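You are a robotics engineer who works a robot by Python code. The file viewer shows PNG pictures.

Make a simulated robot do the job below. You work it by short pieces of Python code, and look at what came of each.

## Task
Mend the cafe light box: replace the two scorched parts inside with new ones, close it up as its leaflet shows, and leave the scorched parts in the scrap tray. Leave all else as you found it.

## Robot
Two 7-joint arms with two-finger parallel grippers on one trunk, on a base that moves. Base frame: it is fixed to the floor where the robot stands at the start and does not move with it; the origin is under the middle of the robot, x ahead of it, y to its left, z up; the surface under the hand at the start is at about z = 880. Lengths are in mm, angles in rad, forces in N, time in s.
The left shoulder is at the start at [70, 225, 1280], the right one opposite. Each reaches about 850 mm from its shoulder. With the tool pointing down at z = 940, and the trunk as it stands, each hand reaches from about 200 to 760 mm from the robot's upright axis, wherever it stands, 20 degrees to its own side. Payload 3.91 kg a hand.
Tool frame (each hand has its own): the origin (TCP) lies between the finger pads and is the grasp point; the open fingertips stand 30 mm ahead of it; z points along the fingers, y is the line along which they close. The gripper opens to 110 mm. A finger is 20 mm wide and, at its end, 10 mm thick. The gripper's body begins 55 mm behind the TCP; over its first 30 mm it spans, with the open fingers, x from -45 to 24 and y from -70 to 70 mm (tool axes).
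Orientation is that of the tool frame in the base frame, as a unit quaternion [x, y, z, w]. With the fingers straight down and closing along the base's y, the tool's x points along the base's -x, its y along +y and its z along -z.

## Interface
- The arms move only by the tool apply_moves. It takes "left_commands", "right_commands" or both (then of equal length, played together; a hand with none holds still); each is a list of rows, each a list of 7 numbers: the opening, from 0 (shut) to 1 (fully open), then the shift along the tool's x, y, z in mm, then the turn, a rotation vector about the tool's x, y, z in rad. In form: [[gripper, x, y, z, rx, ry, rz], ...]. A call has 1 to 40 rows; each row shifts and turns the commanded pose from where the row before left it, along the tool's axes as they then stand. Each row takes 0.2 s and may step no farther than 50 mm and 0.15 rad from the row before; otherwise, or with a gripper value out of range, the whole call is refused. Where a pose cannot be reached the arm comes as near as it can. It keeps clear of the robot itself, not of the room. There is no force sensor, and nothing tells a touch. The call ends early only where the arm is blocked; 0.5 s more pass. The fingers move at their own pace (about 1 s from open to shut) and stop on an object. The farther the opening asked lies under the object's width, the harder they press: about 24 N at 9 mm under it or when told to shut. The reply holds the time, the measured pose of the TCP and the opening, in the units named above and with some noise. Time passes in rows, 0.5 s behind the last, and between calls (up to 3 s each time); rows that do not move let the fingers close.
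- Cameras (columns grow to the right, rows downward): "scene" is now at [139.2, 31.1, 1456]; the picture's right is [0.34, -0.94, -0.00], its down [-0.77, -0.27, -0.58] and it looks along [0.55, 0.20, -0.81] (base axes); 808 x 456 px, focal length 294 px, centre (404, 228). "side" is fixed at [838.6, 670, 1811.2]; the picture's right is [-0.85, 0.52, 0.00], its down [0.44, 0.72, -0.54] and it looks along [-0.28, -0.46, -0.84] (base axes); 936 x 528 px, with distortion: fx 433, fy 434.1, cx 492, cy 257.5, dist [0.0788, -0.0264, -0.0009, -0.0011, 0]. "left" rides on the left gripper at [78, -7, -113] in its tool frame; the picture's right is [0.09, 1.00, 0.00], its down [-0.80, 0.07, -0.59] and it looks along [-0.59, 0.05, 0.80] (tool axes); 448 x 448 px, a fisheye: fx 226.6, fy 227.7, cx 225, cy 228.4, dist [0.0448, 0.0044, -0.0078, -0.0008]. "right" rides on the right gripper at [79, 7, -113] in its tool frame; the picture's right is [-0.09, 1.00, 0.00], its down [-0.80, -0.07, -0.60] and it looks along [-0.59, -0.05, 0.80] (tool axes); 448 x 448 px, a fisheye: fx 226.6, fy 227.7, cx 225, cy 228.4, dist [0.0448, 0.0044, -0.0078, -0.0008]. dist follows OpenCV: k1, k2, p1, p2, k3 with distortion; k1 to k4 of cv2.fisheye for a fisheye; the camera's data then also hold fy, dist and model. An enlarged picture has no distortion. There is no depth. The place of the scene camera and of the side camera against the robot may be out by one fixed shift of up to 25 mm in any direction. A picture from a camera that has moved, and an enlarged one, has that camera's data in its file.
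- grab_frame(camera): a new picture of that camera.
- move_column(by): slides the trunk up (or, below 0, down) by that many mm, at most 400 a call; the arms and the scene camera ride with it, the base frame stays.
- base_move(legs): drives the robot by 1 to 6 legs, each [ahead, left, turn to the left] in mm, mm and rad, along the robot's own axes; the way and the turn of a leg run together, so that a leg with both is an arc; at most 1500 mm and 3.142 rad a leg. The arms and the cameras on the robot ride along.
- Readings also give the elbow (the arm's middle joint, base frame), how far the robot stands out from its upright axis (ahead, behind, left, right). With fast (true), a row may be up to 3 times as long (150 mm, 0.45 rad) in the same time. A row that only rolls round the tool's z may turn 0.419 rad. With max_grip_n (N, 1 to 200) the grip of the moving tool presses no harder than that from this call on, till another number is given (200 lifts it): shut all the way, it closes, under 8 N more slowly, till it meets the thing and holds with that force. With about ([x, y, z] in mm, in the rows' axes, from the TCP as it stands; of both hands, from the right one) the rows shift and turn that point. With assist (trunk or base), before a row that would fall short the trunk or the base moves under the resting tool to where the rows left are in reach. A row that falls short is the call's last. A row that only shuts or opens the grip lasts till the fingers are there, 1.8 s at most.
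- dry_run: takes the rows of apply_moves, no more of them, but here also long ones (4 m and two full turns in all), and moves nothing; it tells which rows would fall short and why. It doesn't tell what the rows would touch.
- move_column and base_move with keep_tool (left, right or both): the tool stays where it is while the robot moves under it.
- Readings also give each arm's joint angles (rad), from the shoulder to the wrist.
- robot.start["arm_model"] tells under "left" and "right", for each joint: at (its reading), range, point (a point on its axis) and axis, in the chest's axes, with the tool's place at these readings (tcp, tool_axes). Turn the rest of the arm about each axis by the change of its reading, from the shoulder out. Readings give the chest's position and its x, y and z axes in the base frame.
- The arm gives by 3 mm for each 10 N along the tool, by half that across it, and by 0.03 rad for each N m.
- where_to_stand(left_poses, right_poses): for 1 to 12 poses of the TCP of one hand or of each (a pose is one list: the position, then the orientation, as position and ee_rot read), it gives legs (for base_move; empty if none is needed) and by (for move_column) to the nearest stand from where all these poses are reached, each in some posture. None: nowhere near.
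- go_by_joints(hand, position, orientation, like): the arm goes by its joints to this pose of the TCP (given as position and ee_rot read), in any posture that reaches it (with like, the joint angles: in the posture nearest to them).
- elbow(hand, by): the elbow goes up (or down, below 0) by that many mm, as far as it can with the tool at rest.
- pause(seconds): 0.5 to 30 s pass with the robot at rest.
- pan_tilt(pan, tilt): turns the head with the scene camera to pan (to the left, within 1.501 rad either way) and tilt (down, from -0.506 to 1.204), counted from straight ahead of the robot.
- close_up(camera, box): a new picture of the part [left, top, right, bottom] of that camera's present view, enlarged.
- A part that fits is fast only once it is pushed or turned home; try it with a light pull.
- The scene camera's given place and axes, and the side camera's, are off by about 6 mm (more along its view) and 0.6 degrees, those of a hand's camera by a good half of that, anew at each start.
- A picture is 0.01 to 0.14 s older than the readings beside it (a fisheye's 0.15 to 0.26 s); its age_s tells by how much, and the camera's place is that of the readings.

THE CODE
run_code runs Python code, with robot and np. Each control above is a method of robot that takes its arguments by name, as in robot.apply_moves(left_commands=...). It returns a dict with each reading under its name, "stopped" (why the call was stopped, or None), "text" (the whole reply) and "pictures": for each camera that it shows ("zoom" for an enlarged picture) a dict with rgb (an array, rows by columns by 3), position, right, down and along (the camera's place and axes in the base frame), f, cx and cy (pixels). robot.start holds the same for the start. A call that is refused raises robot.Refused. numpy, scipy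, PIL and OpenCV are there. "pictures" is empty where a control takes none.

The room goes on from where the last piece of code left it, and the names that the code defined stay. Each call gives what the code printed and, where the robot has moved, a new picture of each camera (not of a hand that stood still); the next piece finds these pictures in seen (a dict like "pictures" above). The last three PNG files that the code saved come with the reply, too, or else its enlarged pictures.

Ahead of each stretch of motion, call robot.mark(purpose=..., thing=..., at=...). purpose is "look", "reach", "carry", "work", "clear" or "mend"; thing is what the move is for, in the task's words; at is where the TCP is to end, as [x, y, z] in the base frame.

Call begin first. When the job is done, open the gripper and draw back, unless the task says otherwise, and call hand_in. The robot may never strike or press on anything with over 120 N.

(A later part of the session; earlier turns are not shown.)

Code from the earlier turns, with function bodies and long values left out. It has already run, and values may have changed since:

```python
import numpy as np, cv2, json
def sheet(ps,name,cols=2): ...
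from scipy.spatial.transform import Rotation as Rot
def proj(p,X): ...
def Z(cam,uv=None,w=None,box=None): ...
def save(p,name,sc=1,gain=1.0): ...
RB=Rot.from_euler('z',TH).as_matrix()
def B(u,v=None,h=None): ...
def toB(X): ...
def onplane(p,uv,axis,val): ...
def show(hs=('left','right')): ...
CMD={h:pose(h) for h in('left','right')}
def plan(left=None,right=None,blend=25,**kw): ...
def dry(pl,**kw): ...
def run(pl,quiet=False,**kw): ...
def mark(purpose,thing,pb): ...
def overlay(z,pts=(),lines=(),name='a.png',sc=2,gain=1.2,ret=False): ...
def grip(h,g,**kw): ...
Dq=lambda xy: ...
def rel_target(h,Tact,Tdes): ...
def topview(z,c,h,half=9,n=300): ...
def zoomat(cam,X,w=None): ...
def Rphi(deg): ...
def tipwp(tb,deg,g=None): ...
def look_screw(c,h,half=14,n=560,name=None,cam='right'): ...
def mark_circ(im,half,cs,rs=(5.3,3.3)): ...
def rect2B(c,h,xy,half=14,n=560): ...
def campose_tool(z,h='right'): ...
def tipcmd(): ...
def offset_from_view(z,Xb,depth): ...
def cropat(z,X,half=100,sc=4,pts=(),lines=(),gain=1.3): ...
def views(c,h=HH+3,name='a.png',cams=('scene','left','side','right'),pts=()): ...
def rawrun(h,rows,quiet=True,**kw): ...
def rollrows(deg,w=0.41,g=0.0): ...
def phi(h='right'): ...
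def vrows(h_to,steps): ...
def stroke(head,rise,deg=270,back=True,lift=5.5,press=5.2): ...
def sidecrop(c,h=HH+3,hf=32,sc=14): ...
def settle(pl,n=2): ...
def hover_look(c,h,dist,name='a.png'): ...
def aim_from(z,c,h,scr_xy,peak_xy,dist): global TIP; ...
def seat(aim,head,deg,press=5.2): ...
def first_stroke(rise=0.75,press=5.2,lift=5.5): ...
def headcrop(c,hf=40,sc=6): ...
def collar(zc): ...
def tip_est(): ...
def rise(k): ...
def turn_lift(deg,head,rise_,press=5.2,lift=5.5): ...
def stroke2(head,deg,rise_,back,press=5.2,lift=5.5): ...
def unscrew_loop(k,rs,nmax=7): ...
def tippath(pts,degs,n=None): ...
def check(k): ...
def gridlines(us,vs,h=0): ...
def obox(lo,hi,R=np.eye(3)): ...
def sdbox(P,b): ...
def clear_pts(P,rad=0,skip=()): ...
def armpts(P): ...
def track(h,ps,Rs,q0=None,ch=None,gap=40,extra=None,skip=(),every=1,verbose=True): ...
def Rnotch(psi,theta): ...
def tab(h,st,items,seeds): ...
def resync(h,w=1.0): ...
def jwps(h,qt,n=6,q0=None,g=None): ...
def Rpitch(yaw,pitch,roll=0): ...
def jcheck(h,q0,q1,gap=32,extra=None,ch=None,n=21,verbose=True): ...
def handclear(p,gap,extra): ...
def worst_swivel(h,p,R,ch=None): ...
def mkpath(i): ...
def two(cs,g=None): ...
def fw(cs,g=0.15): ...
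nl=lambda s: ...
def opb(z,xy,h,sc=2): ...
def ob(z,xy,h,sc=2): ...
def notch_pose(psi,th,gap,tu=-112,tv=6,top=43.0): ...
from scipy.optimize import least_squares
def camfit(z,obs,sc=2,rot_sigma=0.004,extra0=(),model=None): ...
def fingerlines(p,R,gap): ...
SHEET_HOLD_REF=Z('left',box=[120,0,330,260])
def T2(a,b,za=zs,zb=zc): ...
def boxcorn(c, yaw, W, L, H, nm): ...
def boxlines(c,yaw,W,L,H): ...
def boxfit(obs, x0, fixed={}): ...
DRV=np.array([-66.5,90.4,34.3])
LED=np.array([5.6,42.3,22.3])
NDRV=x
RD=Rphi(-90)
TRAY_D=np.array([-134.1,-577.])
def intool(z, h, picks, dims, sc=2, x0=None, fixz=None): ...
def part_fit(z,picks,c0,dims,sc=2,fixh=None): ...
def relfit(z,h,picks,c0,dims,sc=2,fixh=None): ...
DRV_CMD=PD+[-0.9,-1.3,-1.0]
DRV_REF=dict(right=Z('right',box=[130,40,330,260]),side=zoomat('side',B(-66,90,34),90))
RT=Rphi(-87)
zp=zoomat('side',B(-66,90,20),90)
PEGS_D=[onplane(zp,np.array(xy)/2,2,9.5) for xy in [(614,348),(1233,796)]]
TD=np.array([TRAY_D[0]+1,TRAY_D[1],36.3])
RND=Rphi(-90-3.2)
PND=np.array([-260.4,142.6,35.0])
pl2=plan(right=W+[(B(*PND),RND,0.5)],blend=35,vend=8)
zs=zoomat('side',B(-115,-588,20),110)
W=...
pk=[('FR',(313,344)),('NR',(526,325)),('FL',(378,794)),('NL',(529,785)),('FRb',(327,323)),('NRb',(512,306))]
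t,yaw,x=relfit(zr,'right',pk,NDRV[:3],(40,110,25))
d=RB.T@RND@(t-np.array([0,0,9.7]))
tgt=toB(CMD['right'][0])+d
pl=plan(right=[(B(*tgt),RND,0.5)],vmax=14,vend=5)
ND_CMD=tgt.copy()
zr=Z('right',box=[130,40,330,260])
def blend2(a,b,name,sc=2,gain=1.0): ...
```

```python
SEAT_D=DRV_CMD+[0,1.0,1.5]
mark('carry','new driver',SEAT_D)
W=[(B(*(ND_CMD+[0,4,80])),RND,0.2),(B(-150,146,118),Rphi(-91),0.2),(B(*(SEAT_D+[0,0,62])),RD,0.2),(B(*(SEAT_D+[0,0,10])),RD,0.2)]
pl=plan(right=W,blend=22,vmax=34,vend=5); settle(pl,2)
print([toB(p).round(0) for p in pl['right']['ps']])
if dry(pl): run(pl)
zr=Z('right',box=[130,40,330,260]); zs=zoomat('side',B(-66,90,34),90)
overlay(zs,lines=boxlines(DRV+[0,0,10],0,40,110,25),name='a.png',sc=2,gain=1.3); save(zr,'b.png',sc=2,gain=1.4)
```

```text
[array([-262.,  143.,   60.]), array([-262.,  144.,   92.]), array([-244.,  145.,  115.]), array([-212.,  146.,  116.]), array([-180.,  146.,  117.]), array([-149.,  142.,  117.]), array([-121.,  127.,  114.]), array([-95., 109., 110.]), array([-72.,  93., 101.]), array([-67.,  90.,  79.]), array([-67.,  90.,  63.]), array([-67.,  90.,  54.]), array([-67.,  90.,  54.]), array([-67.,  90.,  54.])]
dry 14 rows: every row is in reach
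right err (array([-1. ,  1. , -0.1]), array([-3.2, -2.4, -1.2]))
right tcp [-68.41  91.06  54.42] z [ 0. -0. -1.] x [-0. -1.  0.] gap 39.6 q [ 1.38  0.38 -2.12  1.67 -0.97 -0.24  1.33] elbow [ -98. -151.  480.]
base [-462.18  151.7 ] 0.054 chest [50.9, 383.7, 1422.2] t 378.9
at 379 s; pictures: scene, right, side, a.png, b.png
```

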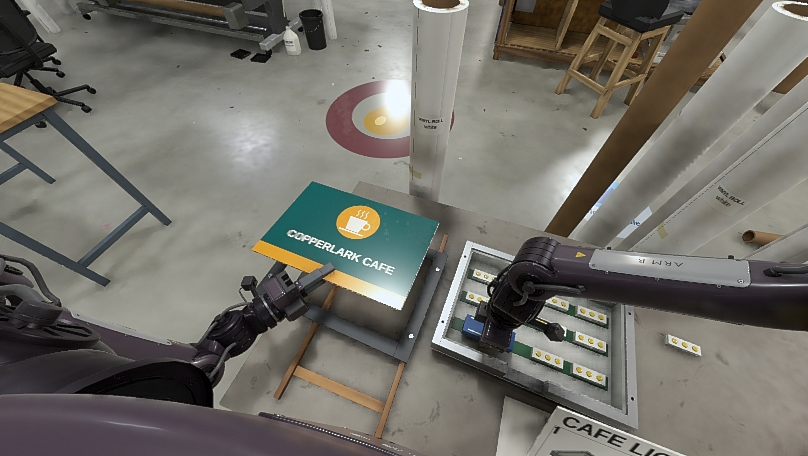

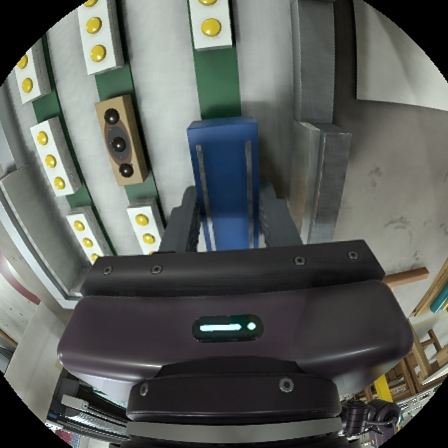

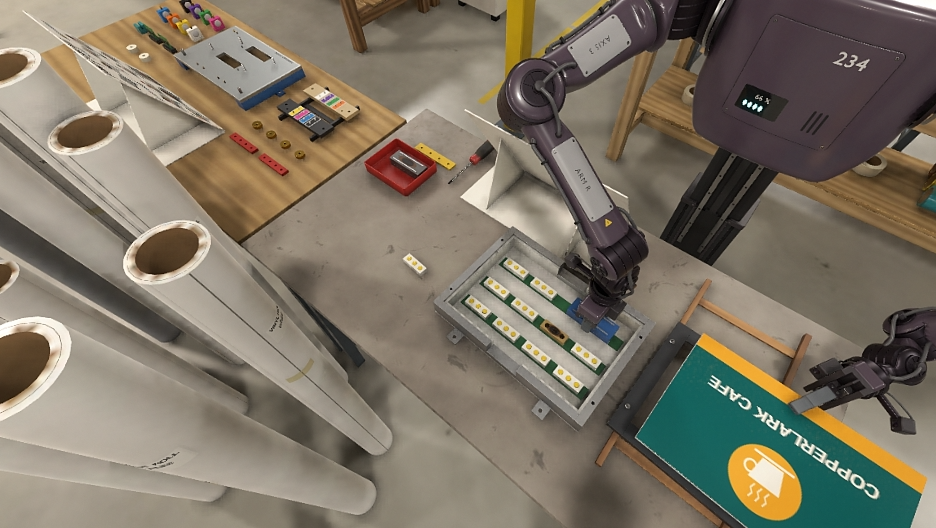

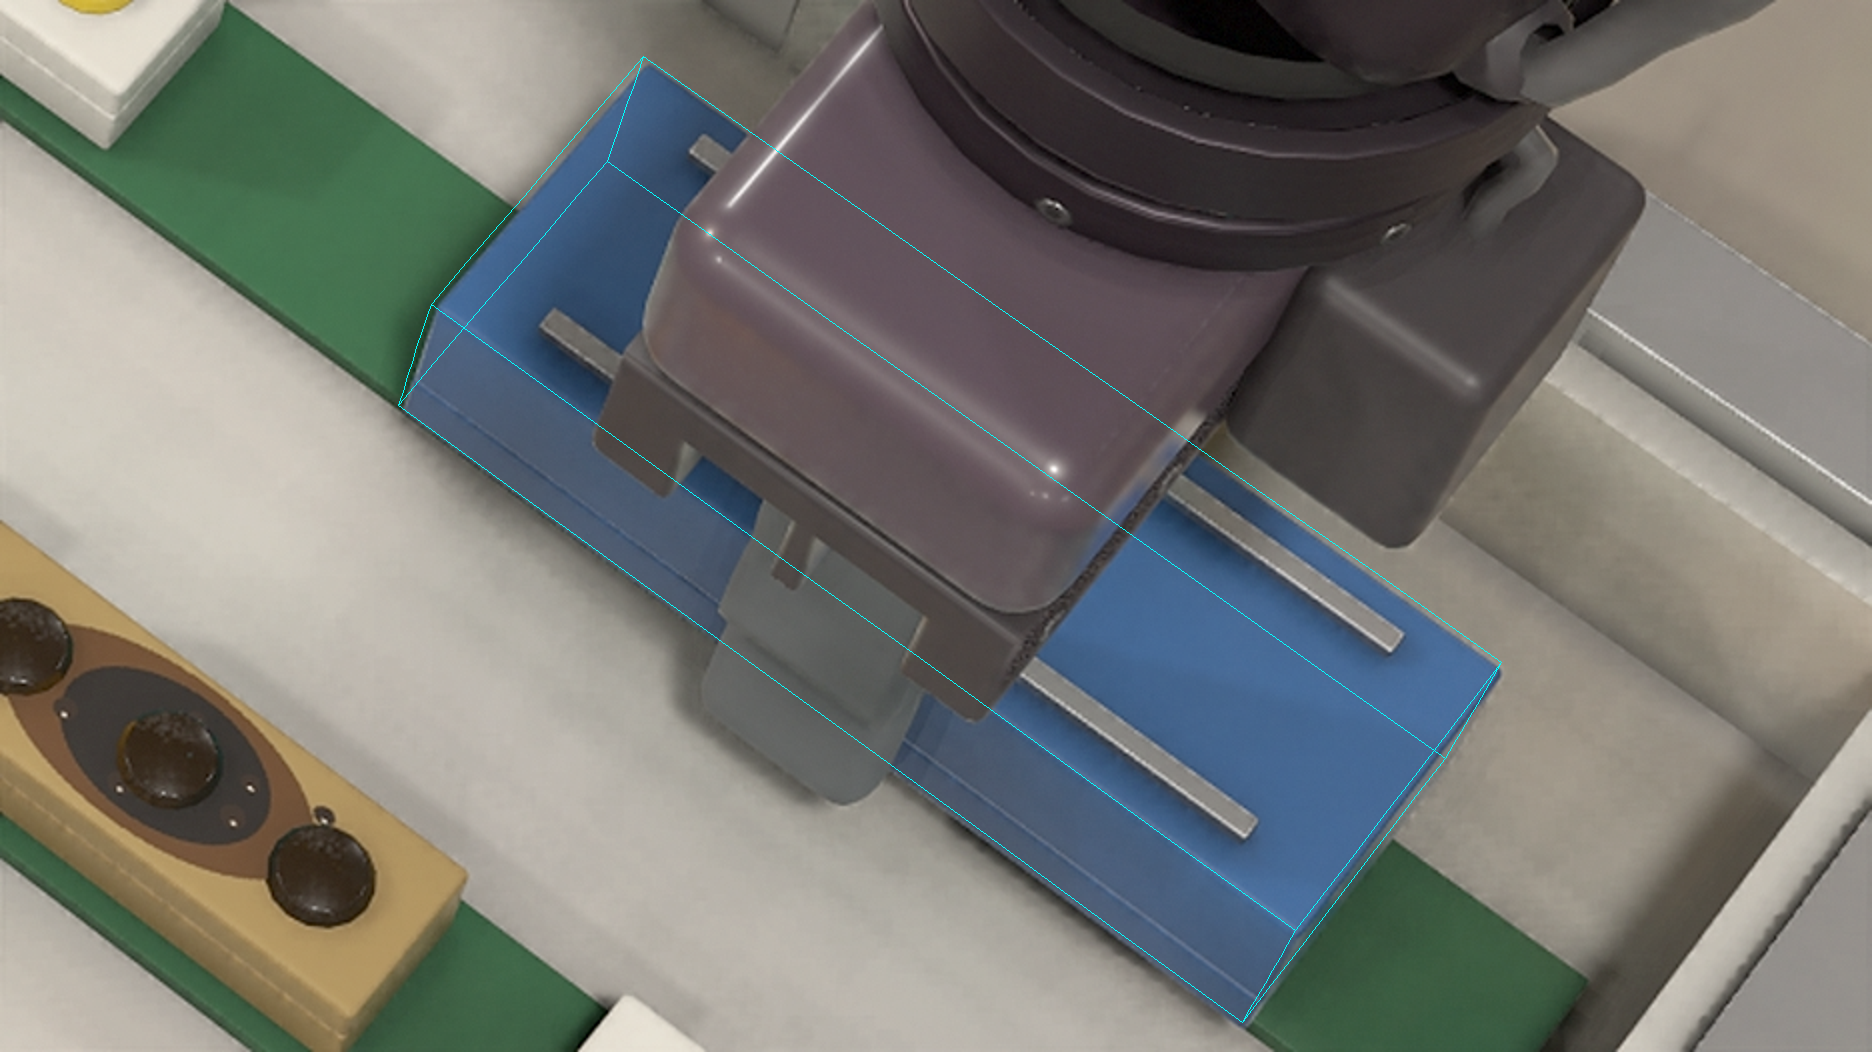

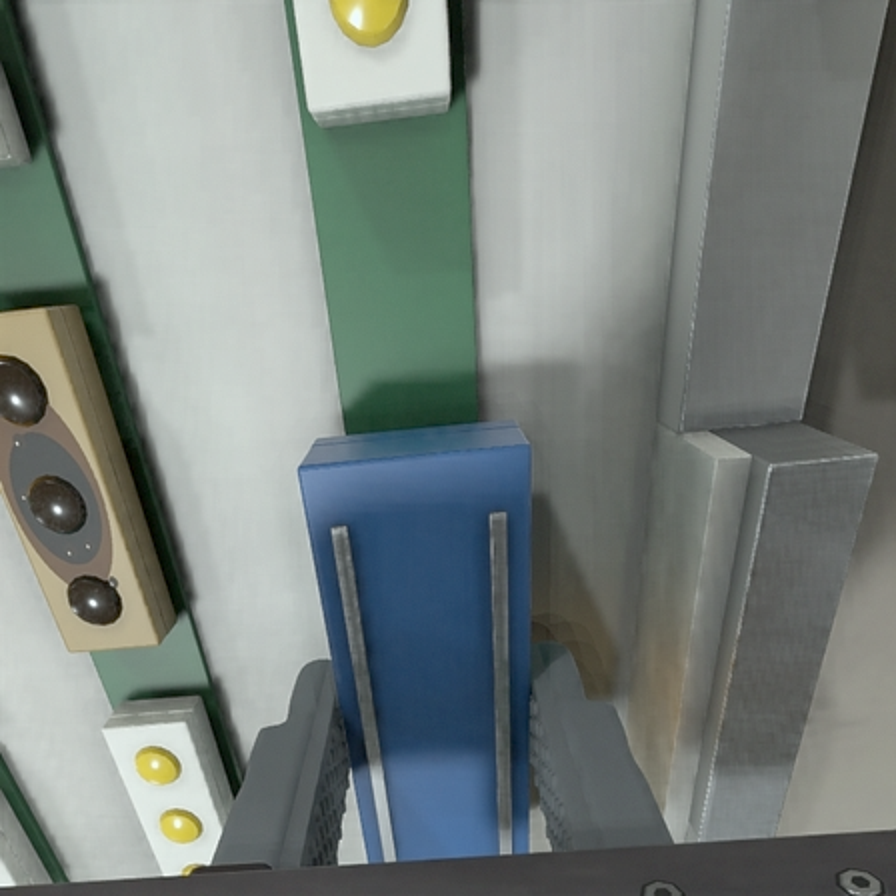

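```python
def relcam(zref,znow,pairs,sc=2,rot_sigma=0.003):
    # pairs: (xy in ref, xy now, height). Returns the tool's shift against the reference (box axes) and its turn
    obs=[(tuple(onplane(zref,np.array(a)/sc,2,h)),b) for a,b,h in pairs]
    q=dict(zref)
    def cam(x):
        q=dict(zref); Rr=Rot.from_rotvec(RB@x[3:6]).as_matrix(); q['position']=np.array(zref['position'])+RB@x[:3]
        for k in ('right','down','along'): q[k]=Rr@np.array(zref[k])
        return q
    def f(x):
        q=cam(x); return np.r_[np.concatenate([proj(q,B(*X))[0]*sc-np.array(uv) for X,uv in obs])/1.2,x[3:6]/rot_sigma]
    s=least_squares(f,np.zeros(6)); return s.x,np.sqrt(np.mean(s.fun[:-3]**2))*1.2
pairs=[((799,487),(768,465),52.5),((698,449),(681,432),23.6),((828,438),(803,421),23.6),((151,668),(160,645),22.3),((55,675),(70,651),22.3),((33,318),(48,308),22.3),((307,109),(308,110),22.3),((457,91),(449,93),22.3),((93,755),(104,729),22.3),((149,793),(158,765),24),((174,853),(180,826),24),((83,623),(95,600),24),((42,523),(57,503),24)]
x,e=relcam(DRV_REF['right'],zr,pairs); print('cam shift',x[:3].round(2),np.round(x[3:]*1000,1),e)
cp=toB(DRV_REF['right']['position']); sh=x[:3]+np.cross(x[3:],np.array([-66.5,90.4,10])-cp); print('shift at part foot',sh.round(2),'+ in-hand offset (0,-1,-1.5)')
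old=[(527,352),(675,178),(1227,862),(1372,674)]; new=[(547,317),(696,142),(1250,831),(1397,644)]
for dh in (7,8,9,10):
    print(dh,[ (onplane(zs,np.array(b)/2,2,35.5+dh)-onplane(DRV_REF['side'],np.array(a)/2,2,35.5))[:2].round(2) for a,b in zip(old,new)])
```

```text
cam shift [-1.27  0.82  9.46] [ 3.4 -3.  -1.3] 0.8654120866654393
shift at part foot [-0.72  1.33  9.74] + in-hand offset (0,-1,-1.5)
7 [array([-1.34,  0.38]), array([-1.42,  0.38]), array([-1.01,  0.38]), array([-0.94,  0.6 ])]
8 [array([-0.84,  0.55]), array([-0.88,  0.55]), array([-0.5 ,  0.45]), array([-0.4 ,  0.67])]
9 [array([-0.33,  0.72]), array([-0.34,  0.72]), array([0.01, 0.51]), array([0.14, 0.73])]
10 [array([0.18, 0.89]), array([0.2 , 0.89]), array([0.51, 0.58]), array([0.68, 0.8 ])]
at 379 s; pictures: none, as the robot has not moved
```

```python
H0=toB(CMD['right'][0]); SEAT_D=H0+[0.7,-0.45,-8.3]
mark('work','new driver',SEAT_D)
pl=plan(right=[(B(*(SEAT_D+[0,0,7])),RD,0.2),(B(*(SEAT_D+[0,0,-2.5])),RD,0.2)],vmax=2.2,vend=1.5,blend=0.5); run(pl)
zr=Z('right',box=[130,40,330,260]); zs=zoomat('side',B(-66,90,34),90)
blend2(DRV_REF['side'],zs,'a.png',gain=1.3); blend2(DRV_REF['right'],zr,'b.png',gain=1.4)
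```

```text
Traceback (most recent call last):
  File "code130", line 3, in <module>
    pl=plan(right=[(B(*(SEAT_D+[0,0,7])),RD,0.2),(B(*(SEAT_D+[0,0,-2.5])),RD,0.2)],vmax=2.2,vend=1.5,blend=0.5); run(pl)
  File "code21", line 42, in plan
    D={h:dense(*CMD[h],GRIP[h],w,blend) for h,w in W.items()}
         ~~~~~^^^^^^^^^^^^^^^^^^^^^^^^^
  File "code21", line 22, in dense
    k=min(blend,i,N-1-i); p2[i]=ps[i-k:i+k+1].mean(0); q2[i]=qs[i-k:i+k+1].mean(0)
                                ~~^^^^^^^^^^^
TypeError: slice indices must be integers or None or have an __index__ method
at 379 s; pictures: none, as the robot has not moved
```

```python
pl=plan(right=[(B(*(SEAT_D+[0,0,7])),RD,0.2),(B(*(SEAT_D+[0,0,-2.5])),RD,0.2)],vmax=2.2,vend=1.5,blend=1)
print([toB(p).round(1) for p in pl['right']['ps']]); run(pl)
zr=Z('right',box=[130,40,330,260]); zs=zoomat('side',B(-66,90,34),90)
blend2(DRV_REF['side'],zs,'a.png',gain=1.3); blend2(DRV_REF['right'],zr,'b.png',gain=1.4)
```

```text
[array([-66.7,  89.7,  52.5]), array([-66.7,  89.7,  50.3]), array([-66.7,  89.7,  48.1]), array([-66.7,  89.7,  45.9]), array([-66.7,  89.7,  43.7])]
right err (array([-0.4, -0.1,  3.5]), array([-1.6, -1.2, -1.2]))
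right tcp [-67.09  89.59  47.22] z [ 0. -0. -1.] x [-0. -1.  0.] gap 39.6 q [ 1.37  0.37 -2.12  1.64 -0.96 -0.23  1.31] elbow [ -96. -145.  475.]
base [-462.27  151.73] 0.054 chest [48.6, 382.7, 1422.8] t 380.2
at 380 s; pictures: scene, right, side, a.png, b.png
```

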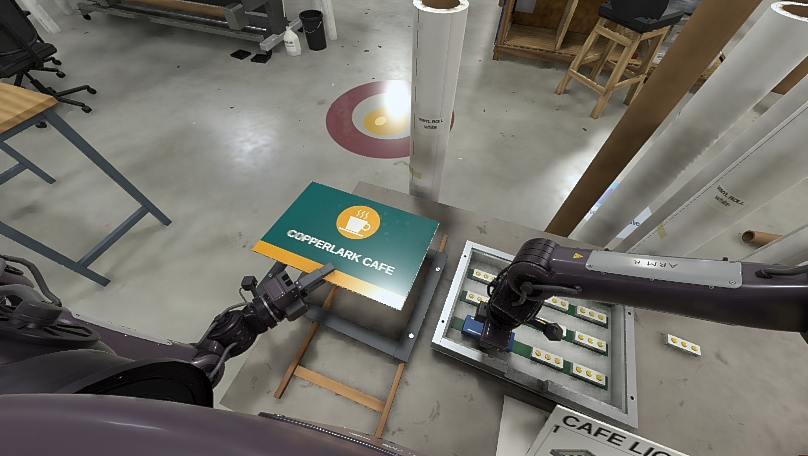

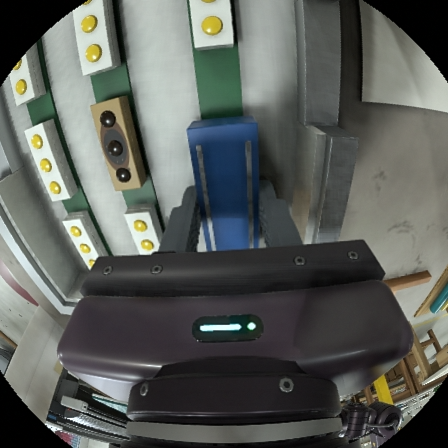

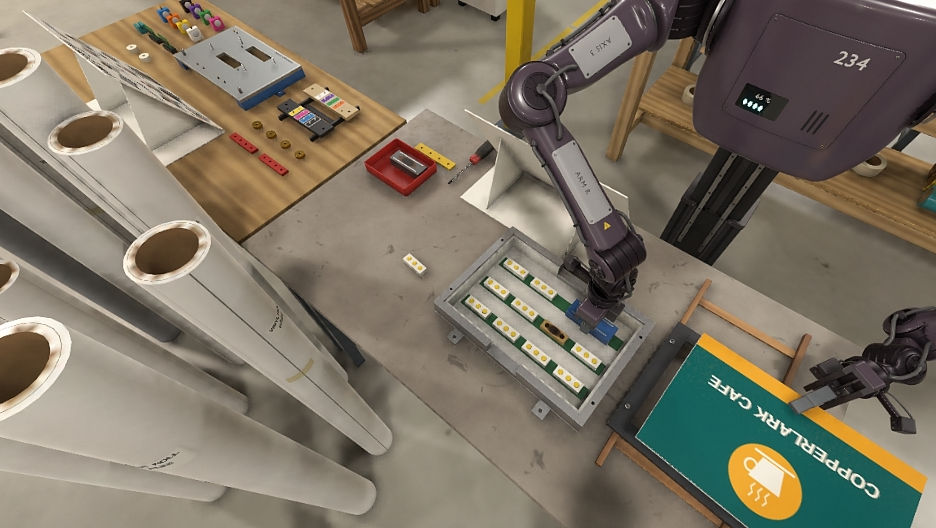

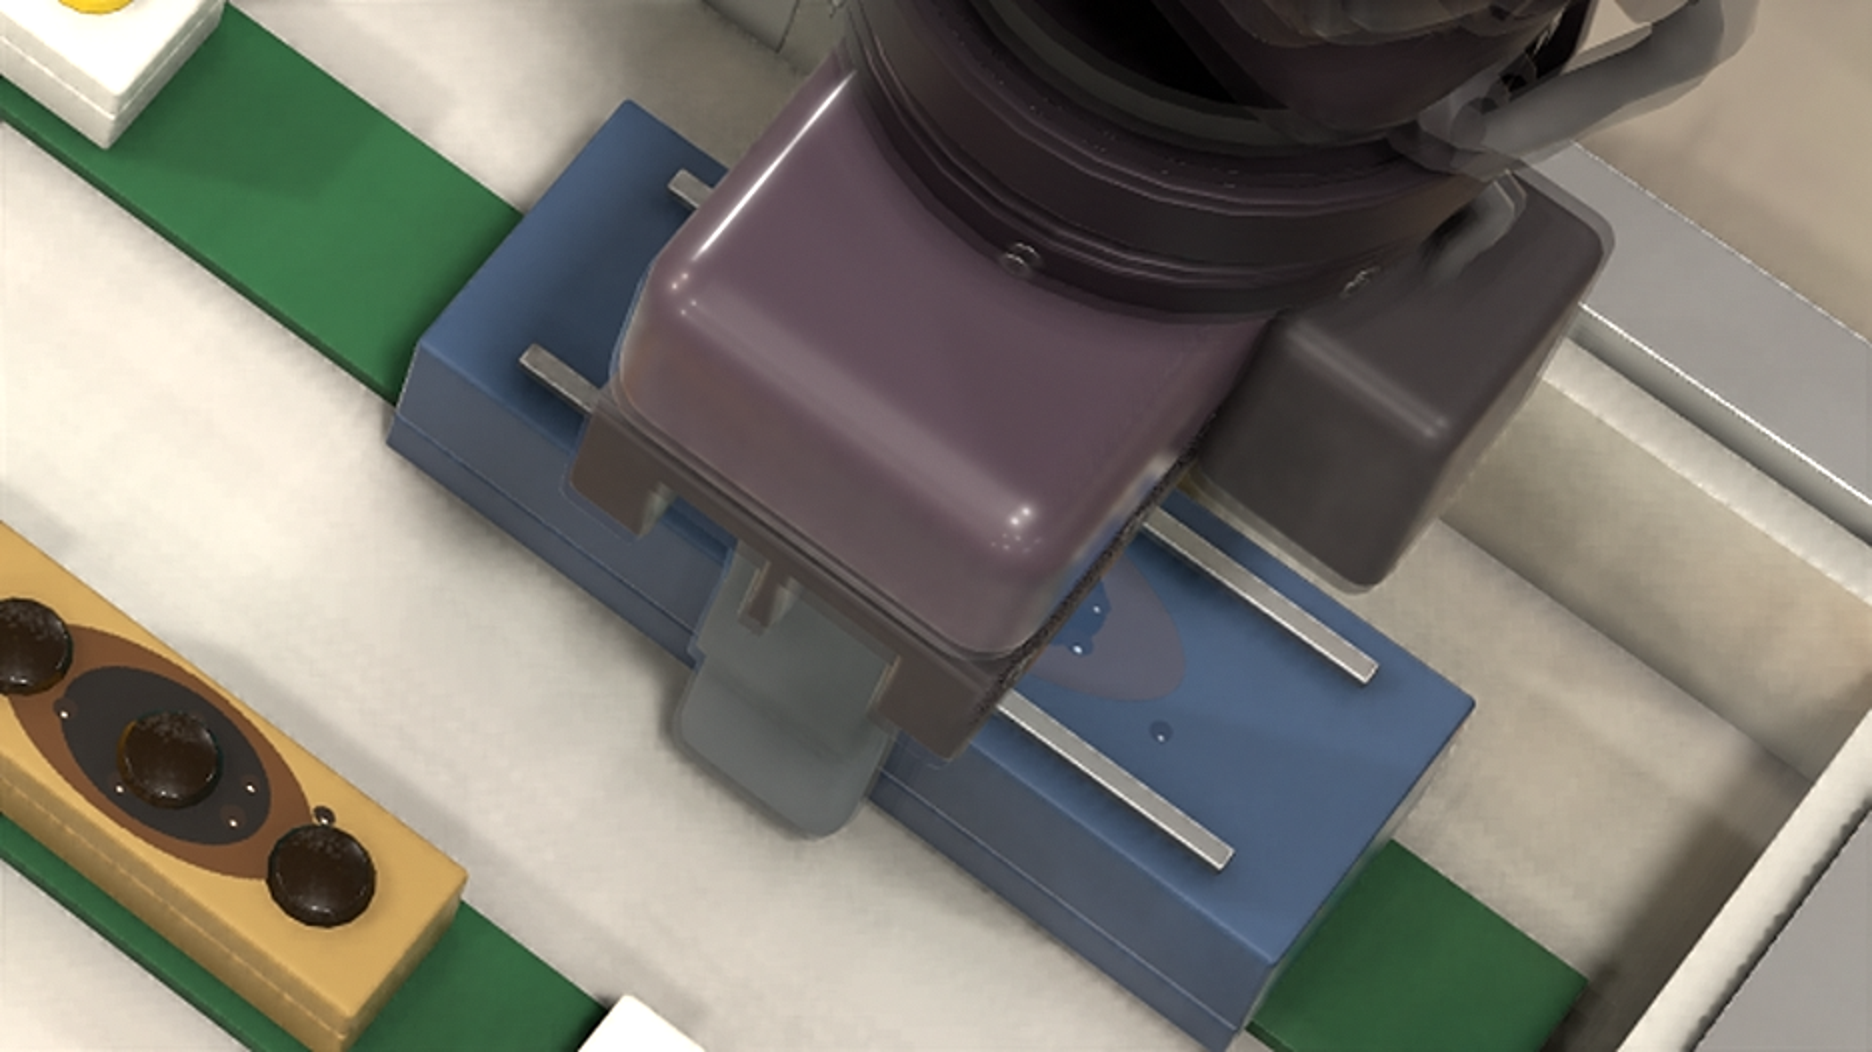

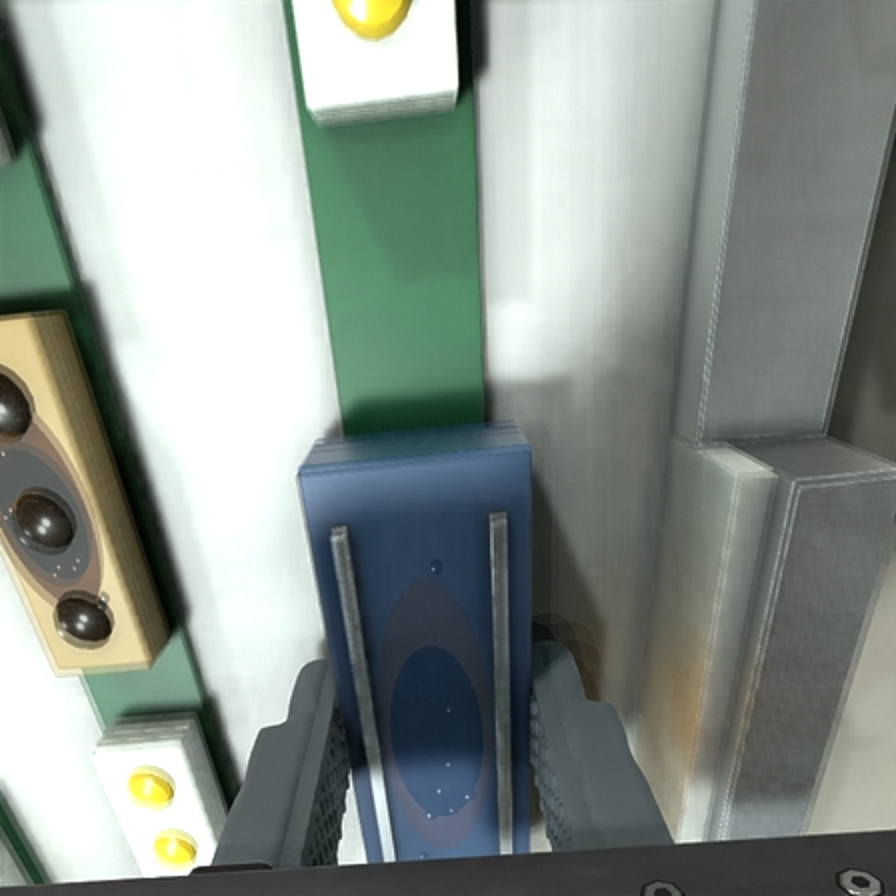

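```python
def shiftpx(a,b,box):
    import cv2
    l,t,r,bt=box
    def g(z): 
        im=cv2.cvtColor(z['rgb'],cv2.COLOR_RGB2GRAY).astype(np.float32); im=cv2.GaussianBlur(im,(0,0),1.0)
        gx=cv2.Sobel(im,cv2.CV_32F,1,0); gy=cv2.Sobel(im,cv2.CV_32F,0,1); return np.hypot(gx,gy)
    A,Bm=g(a),g(b); m=14
    T=A[t:bt,l:r]; S=Bm[t-m:bt+m,l-m:r+m]
    res=cv2.matchTemplate(S,T,cv2.TM_CCOEFF_NORMED); y,x=np.unravel_index(res.argmax(),res.shape)
    def sub(a,b,c): return 0.5*(a-c)/(a-2*b+c)
    dx=x-m+(sub(*res[y,x-1:x+2]) if 0<x<2*m else 0); dy=y-m+(sub(*res[y-1:y+2,x]) if 0<y<2*m else 0)
    return np.round([dx,dy],2),round(float(res.max()),2)
bx=[(575,385,640,445),(250,165,285,195),(660,320,700,350)]
print('seated',[shiftpx(DRV_REF['side'],zs,b) for b in bx])
pl=plan(right=[(B(*(SEAT_D+[0,0,-6])),RD,0.2)],vmax=2,vend=1.5); settle(pl,1); run(pl)
z1=zoomat('side',B(-66,90,34),90); print('pushed',[shiftpx(DRV_REF['side'],z1,b) for b in bx])
pl=plan(right=[(B(*(SEAT_D+[0,0,1.3])),RD,0.2)],vmax=2.5,vend=1.5); run(pl)
z2=zoomat('side',B(-66,90,34),90); print('pulled',[shiftpx(DRV_REF['side'],z2,b) for b in bx])
print('1 mm up =',proj(z2,B(-66,130,36.5))-proj(z2,B(-66,130,35.5)))
```

```text
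seated [(array([-0.67, -0.16]), 0.98), (array([0.52, 0.13]), 0.95), (array([-0.65, -0.05]), 0.97)]
right err (array([-0.4, -0.1,  7. ]), array([-1.6, -1.2, -1.2]))
right tcp [-67.09  89.59  47.22] z [ 0. -0. -1.] x [-0. -1.  0.] gap 39.6 q [ 1.37  0.37 -2.12  1.64 -0.96 -0.23  1.31] elbow [ -96. -145.  475.]
base [-462.27  151.73] 0.054 chest [49.7, 382.2, 1422.5] t 380.8
pushed [(array([-0.65, -0.17]), 0.98), (array([0.55, 0.08]), 0.95), (array([-0.65, -0.05]), 0.97)]
right err (array([-0.4, -0.1, -0.3]), array([-1.6, -1.2, -1.2]))
right tcp [-67.09  89.59  47.22] z [ 0. -0. -1.] x [-0. -1.  0.] gap 39.6 q [ 1.37  0.37 -2.12  1.65 -0.96 -0.24  1.31] elbow [ -94. -147.  478.]
base [-462.15  151.79] 0.054 chest [51.5, 383.1, 1421.5] t 381.7
pulled [(array([-0.64, -0.17]), 0.98), (array([0.55, 0.09]), 0.95), (array([-0.66, -0.06]), 0.97)]
1 mm up = [[ 1.04 -1.92]]
at 382 s; pictures: scene, side, 974_zoom.png, 977_zoom.png
```

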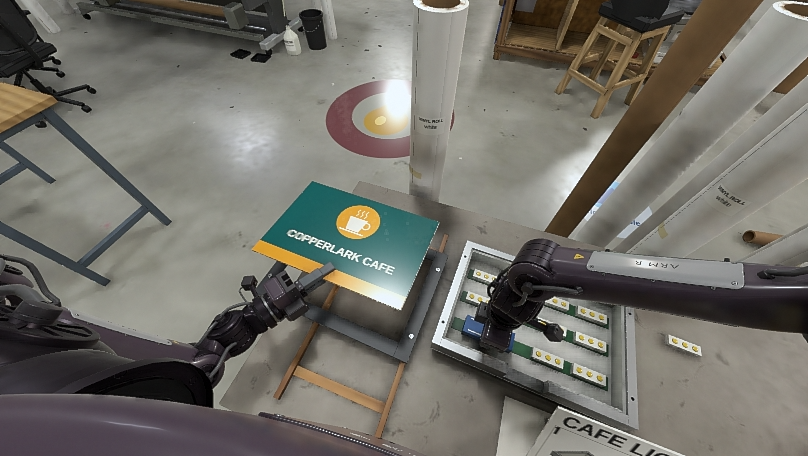

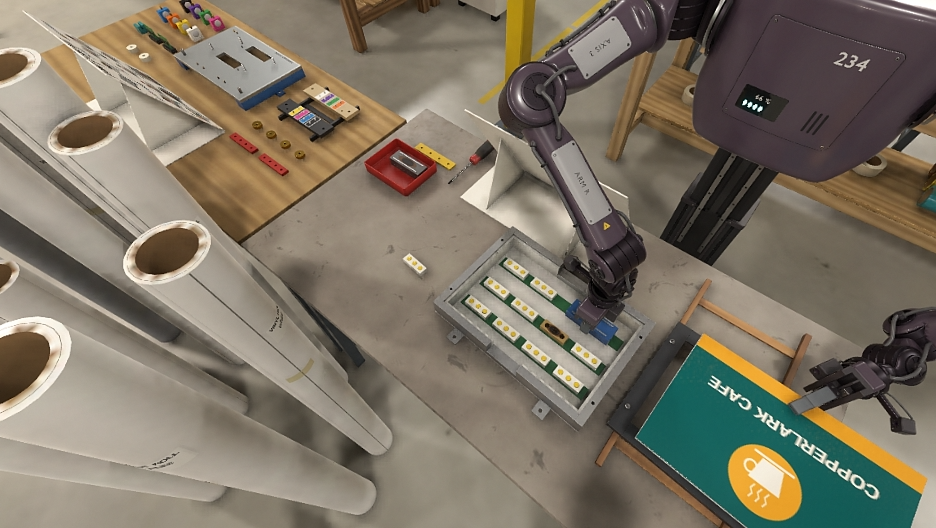

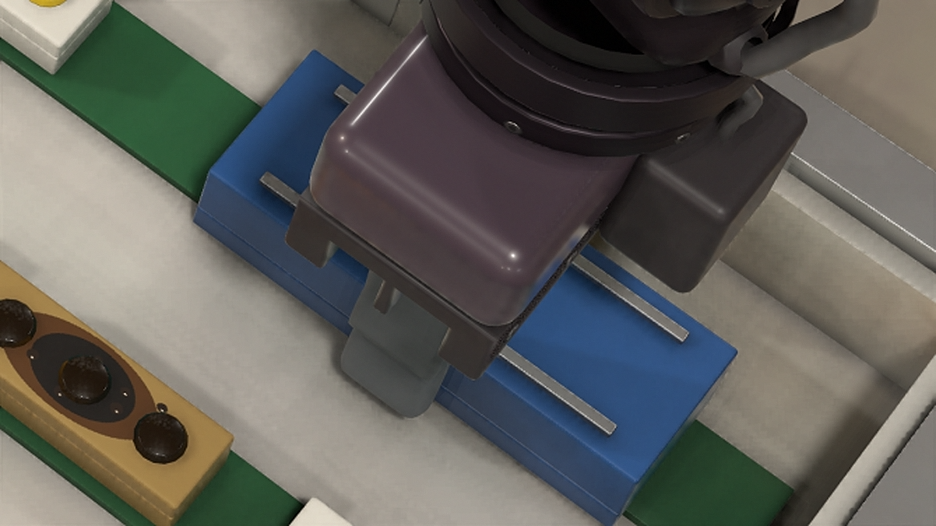

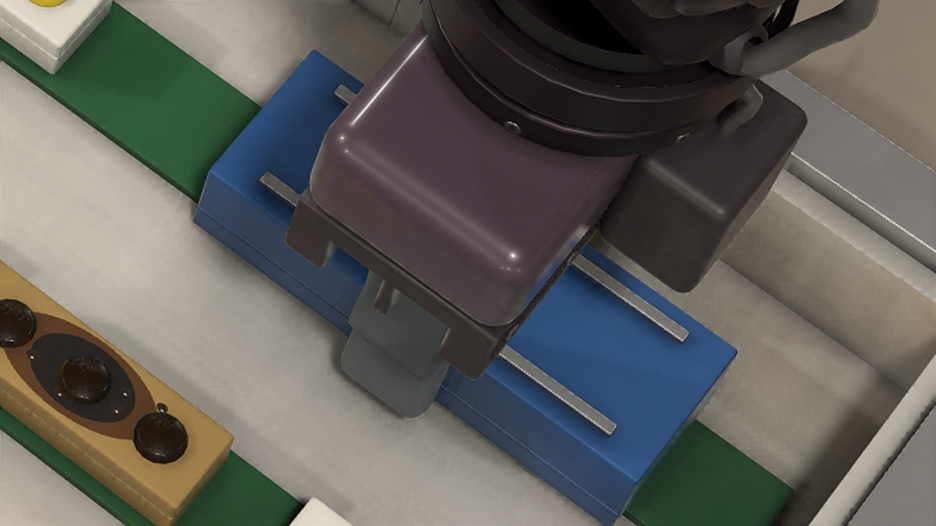

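```python
pl=plan(right=[(B(*(SEAT_D+[0,0,2.2])),RD,0.2)],vmax=2.5,vend=1.5); run(pl)
z2=zoomat('side',B(-66,90,34),90); print('pulled',[shiftpx(DRV_REF['side'],z2,b) for b in bx]); save(z2,'a.png')
```

```text
right err (array([-0.4, -0.2, -1.2]), array([-1.6, -1.2, -1.2]))
right tcp [-67.12  89.5   47.22] z [ 0. -0. -1.] x [-0. -1.  0.] gap 39.6 q [ 1.37  0.37 -2.12  1.65 -0.96 -0.24  1.31] elbow [ -94. -147.  478.]
base [-462.15  151.79] 0.054 chest [51.9, 382.9, 1421.6] t 382.0
pulled [(array([-0.62, -0.18]), 0.98), (array([0.56, 0.1 ]), 0.96), (array([-0.65, -0.05]), 0.97)]
at 382 s; pictures: scene, side, a.png
```

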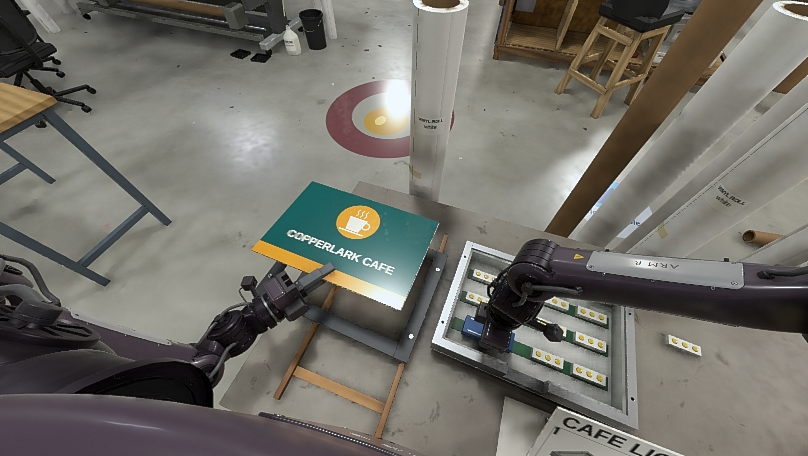

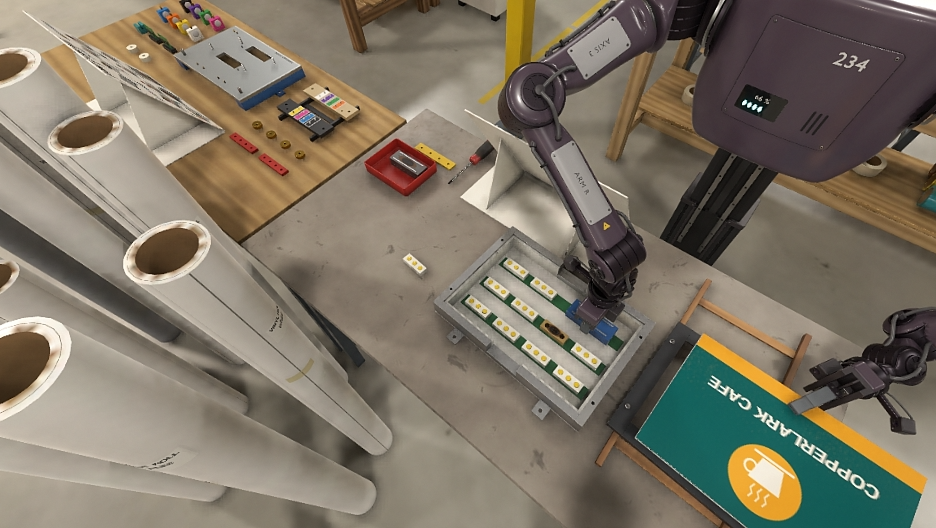

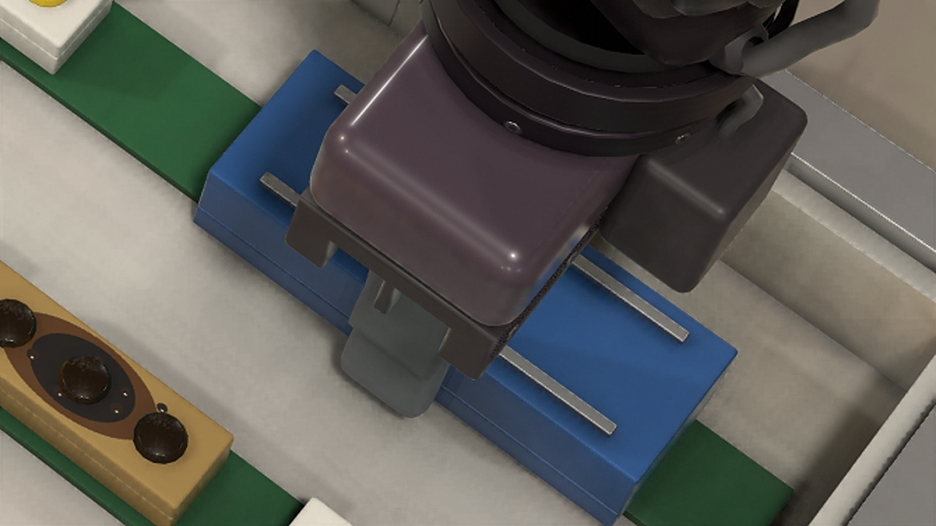

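```python
mark('clear','new driver',SEAT_D+[0,0,36])
grip('right',0.46)
PL=np.array([5.6,42.3,42.5]); LOFF=np.array([-0.4,-1.2,-0.3])
W=[(B(*(SEAT_D+[0,0,38])),RD,0.46),(B(*(PL+LOFF+[0,0,42])),RD,0.32),(B(*(PL+LOFF+[0,0,24])),RD,0.32)]
pl=plan(right=W,blend=14,vmax=30,vend=6); settle(pl,1)
print([toB(p).round(0) for p in pl['right']['ps']],np.round(pl['right']['gs'],2))
mark('reach','scorched LED module',PL)
if dry(pl): run(pl)
zr=Z('right',box=[160,90,300,230]); overlay(zr,lines=boxlines(LED,0,22,64,13),name='a.png',sc=2,gain=1.3)
z2=zoomat('side',B(-66,90,34),90); print('released',[shiftpx(DRV_REF['side'],z2,b) for b in bx]); save(z2,'b.png')
```

```text
[array([-67.,  90.,  73.]), array([-48.,  77.,  84.]), array([-25.,  62.,  84.]), array([-6., 48., 84.]), array([ 5., 41., 75.]), array([ 5., 41., 66.]), array([ 5., 41., 66.])] [0.46 0.42 0.38 0.34 0.32 0.32 0.32]
dry 7 rows: every row is in reach
right err (array([-0.7, -1. ,  1.6]), array([-6.8,  2.5,  1.6]))
right tcp [ 4.46 40.13 67.82] z [-0.   -0.01 -1.  ] x [ 0.   -1.    0.01] gap 35.7 q [ 1.44  0.45 -2.12  1.52 -0.97 -0.09  1.12] elbow [ -99. -171.  497.]
base [-462.18  151.7 ] 0.054 chest [51.4, 382.6, 1421.3] t 385.3
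released [(array([-0.6, -0.2]), 0.97), (array([ 1.02, 14.  ]), 0.26), (array([-0.61, -0.08]), 0.97)]
at 385 s; pictures: scene, right, side, a.png, b.png
```

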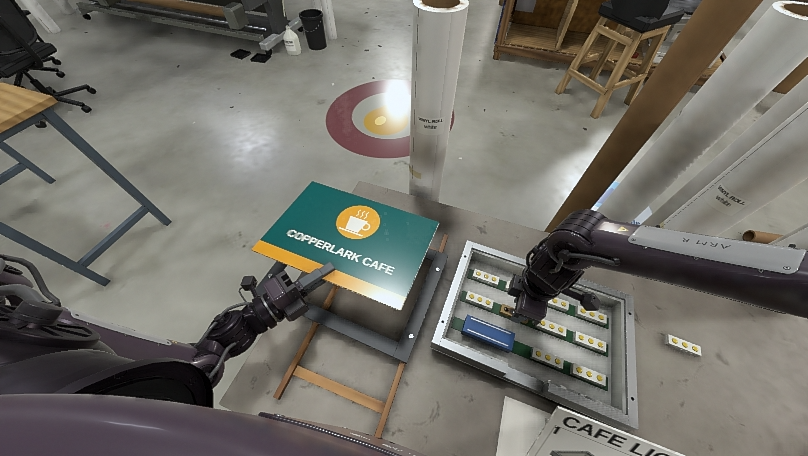

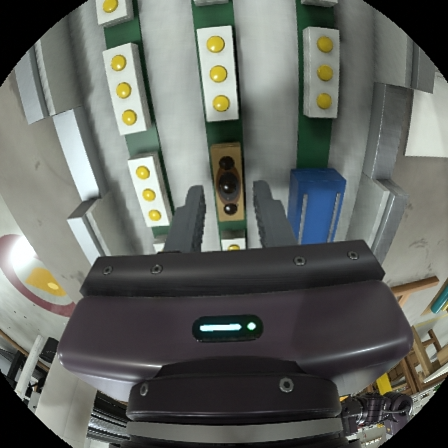

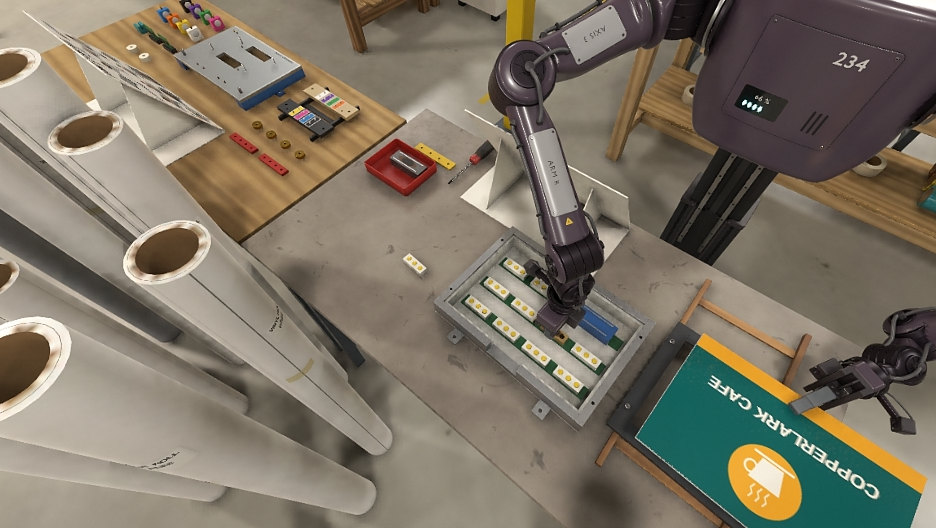

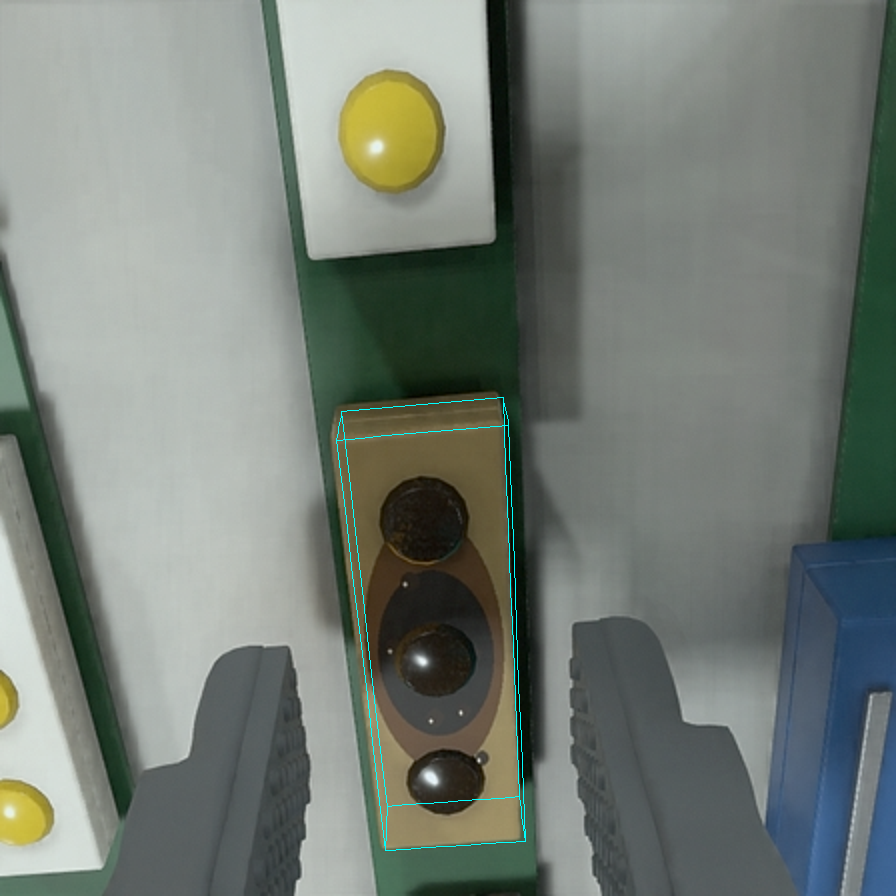

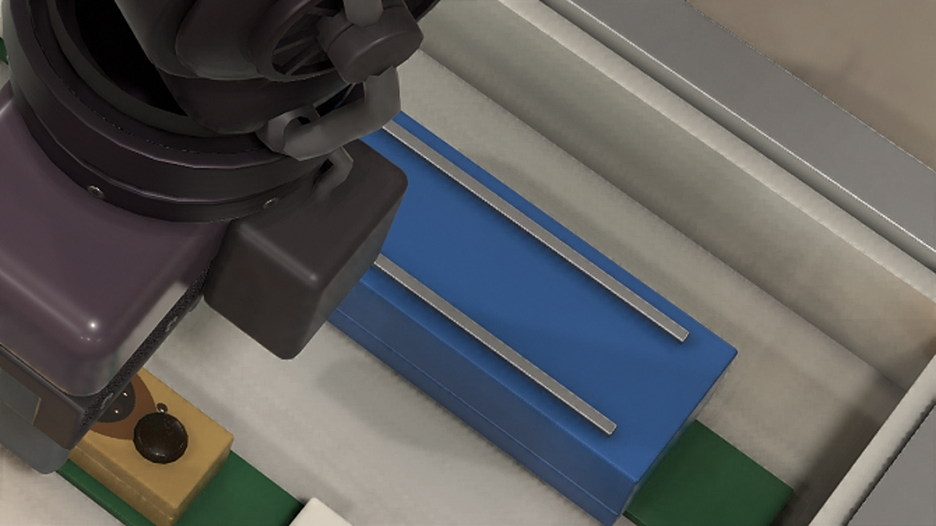

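```python
pk=[('FR',(331,436)),('NR',(504,421)),('FL',(383,849)),('NL',(522,840)),('FRb',(337,405)),('NRb',(499,392))]
t,yaw,x=relfit(zr,'right',pk,LED,(22,64,13))
d=RB.T@RD@(t-np.array([0,0,20.3])); print('move',d)
tgt=toB(CMD['right'][0])+d; print(tgt); tgt[2]=np.clip(tgt[2],41.5,43.5)
pl=plan(right=[(B(*tgt),RD,0.32)],vmax=12,vend=4); run(pl)
grip('right',0.05); show(('right',)); LED_CMD=tgt.copy()
LED_REF=dict(right=Z('right',box=[140,70,320,250]),side=zoomat('side',B(5.6,42,22),70))
save(LED_REF['right'],'a.png',sc=2,gain=1.3); save(LED_REF['side'],'b.png',sc=2,gain=1.2)
```

```text
part in box [ 6.  41.4 23.2] 0.1 rms 0.33 | in tool [-0.36  0.38 44.43] yaw 0.05 | tcp by cam [ 6.4 41.4 67.6]
move [ -0.38   0.36 -24.13]
[ 4.82 41.46 42.07]
right err (array([-1.5, -0.1,  2.4]), array([-8.4,  1.3,  3.2]))
right tcp [ 3.36 41.31 44.52] z [-0.   -0.01 -1.  ] x [ 0.   -1.    0.01] gap 35.7 q [ 1.39  0.43 -2.13  1.46 -0.93 -0.1   1.1 ] elbow [-100. -162.  484.]
base [-462.18  151.7 ] 0.054 chest [51.4, 382.6, 1421.3] t 386.1
right tcp [ 5.05 40.67 43.72] z [ 0.  0. -1.] x [ 0. -1.  0.] gap 21.4 q [ 1.39  0.43 -2.13  1.46 -0.92 -0.1   1.09] elbow [-100. -168.  483.]
base [-462.18  151.7 ] 0.054 chest [51.0, 382.7, 1421.4] t 387.1
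at 387 s; pictures: scene, right, side, a.png, b.png
```

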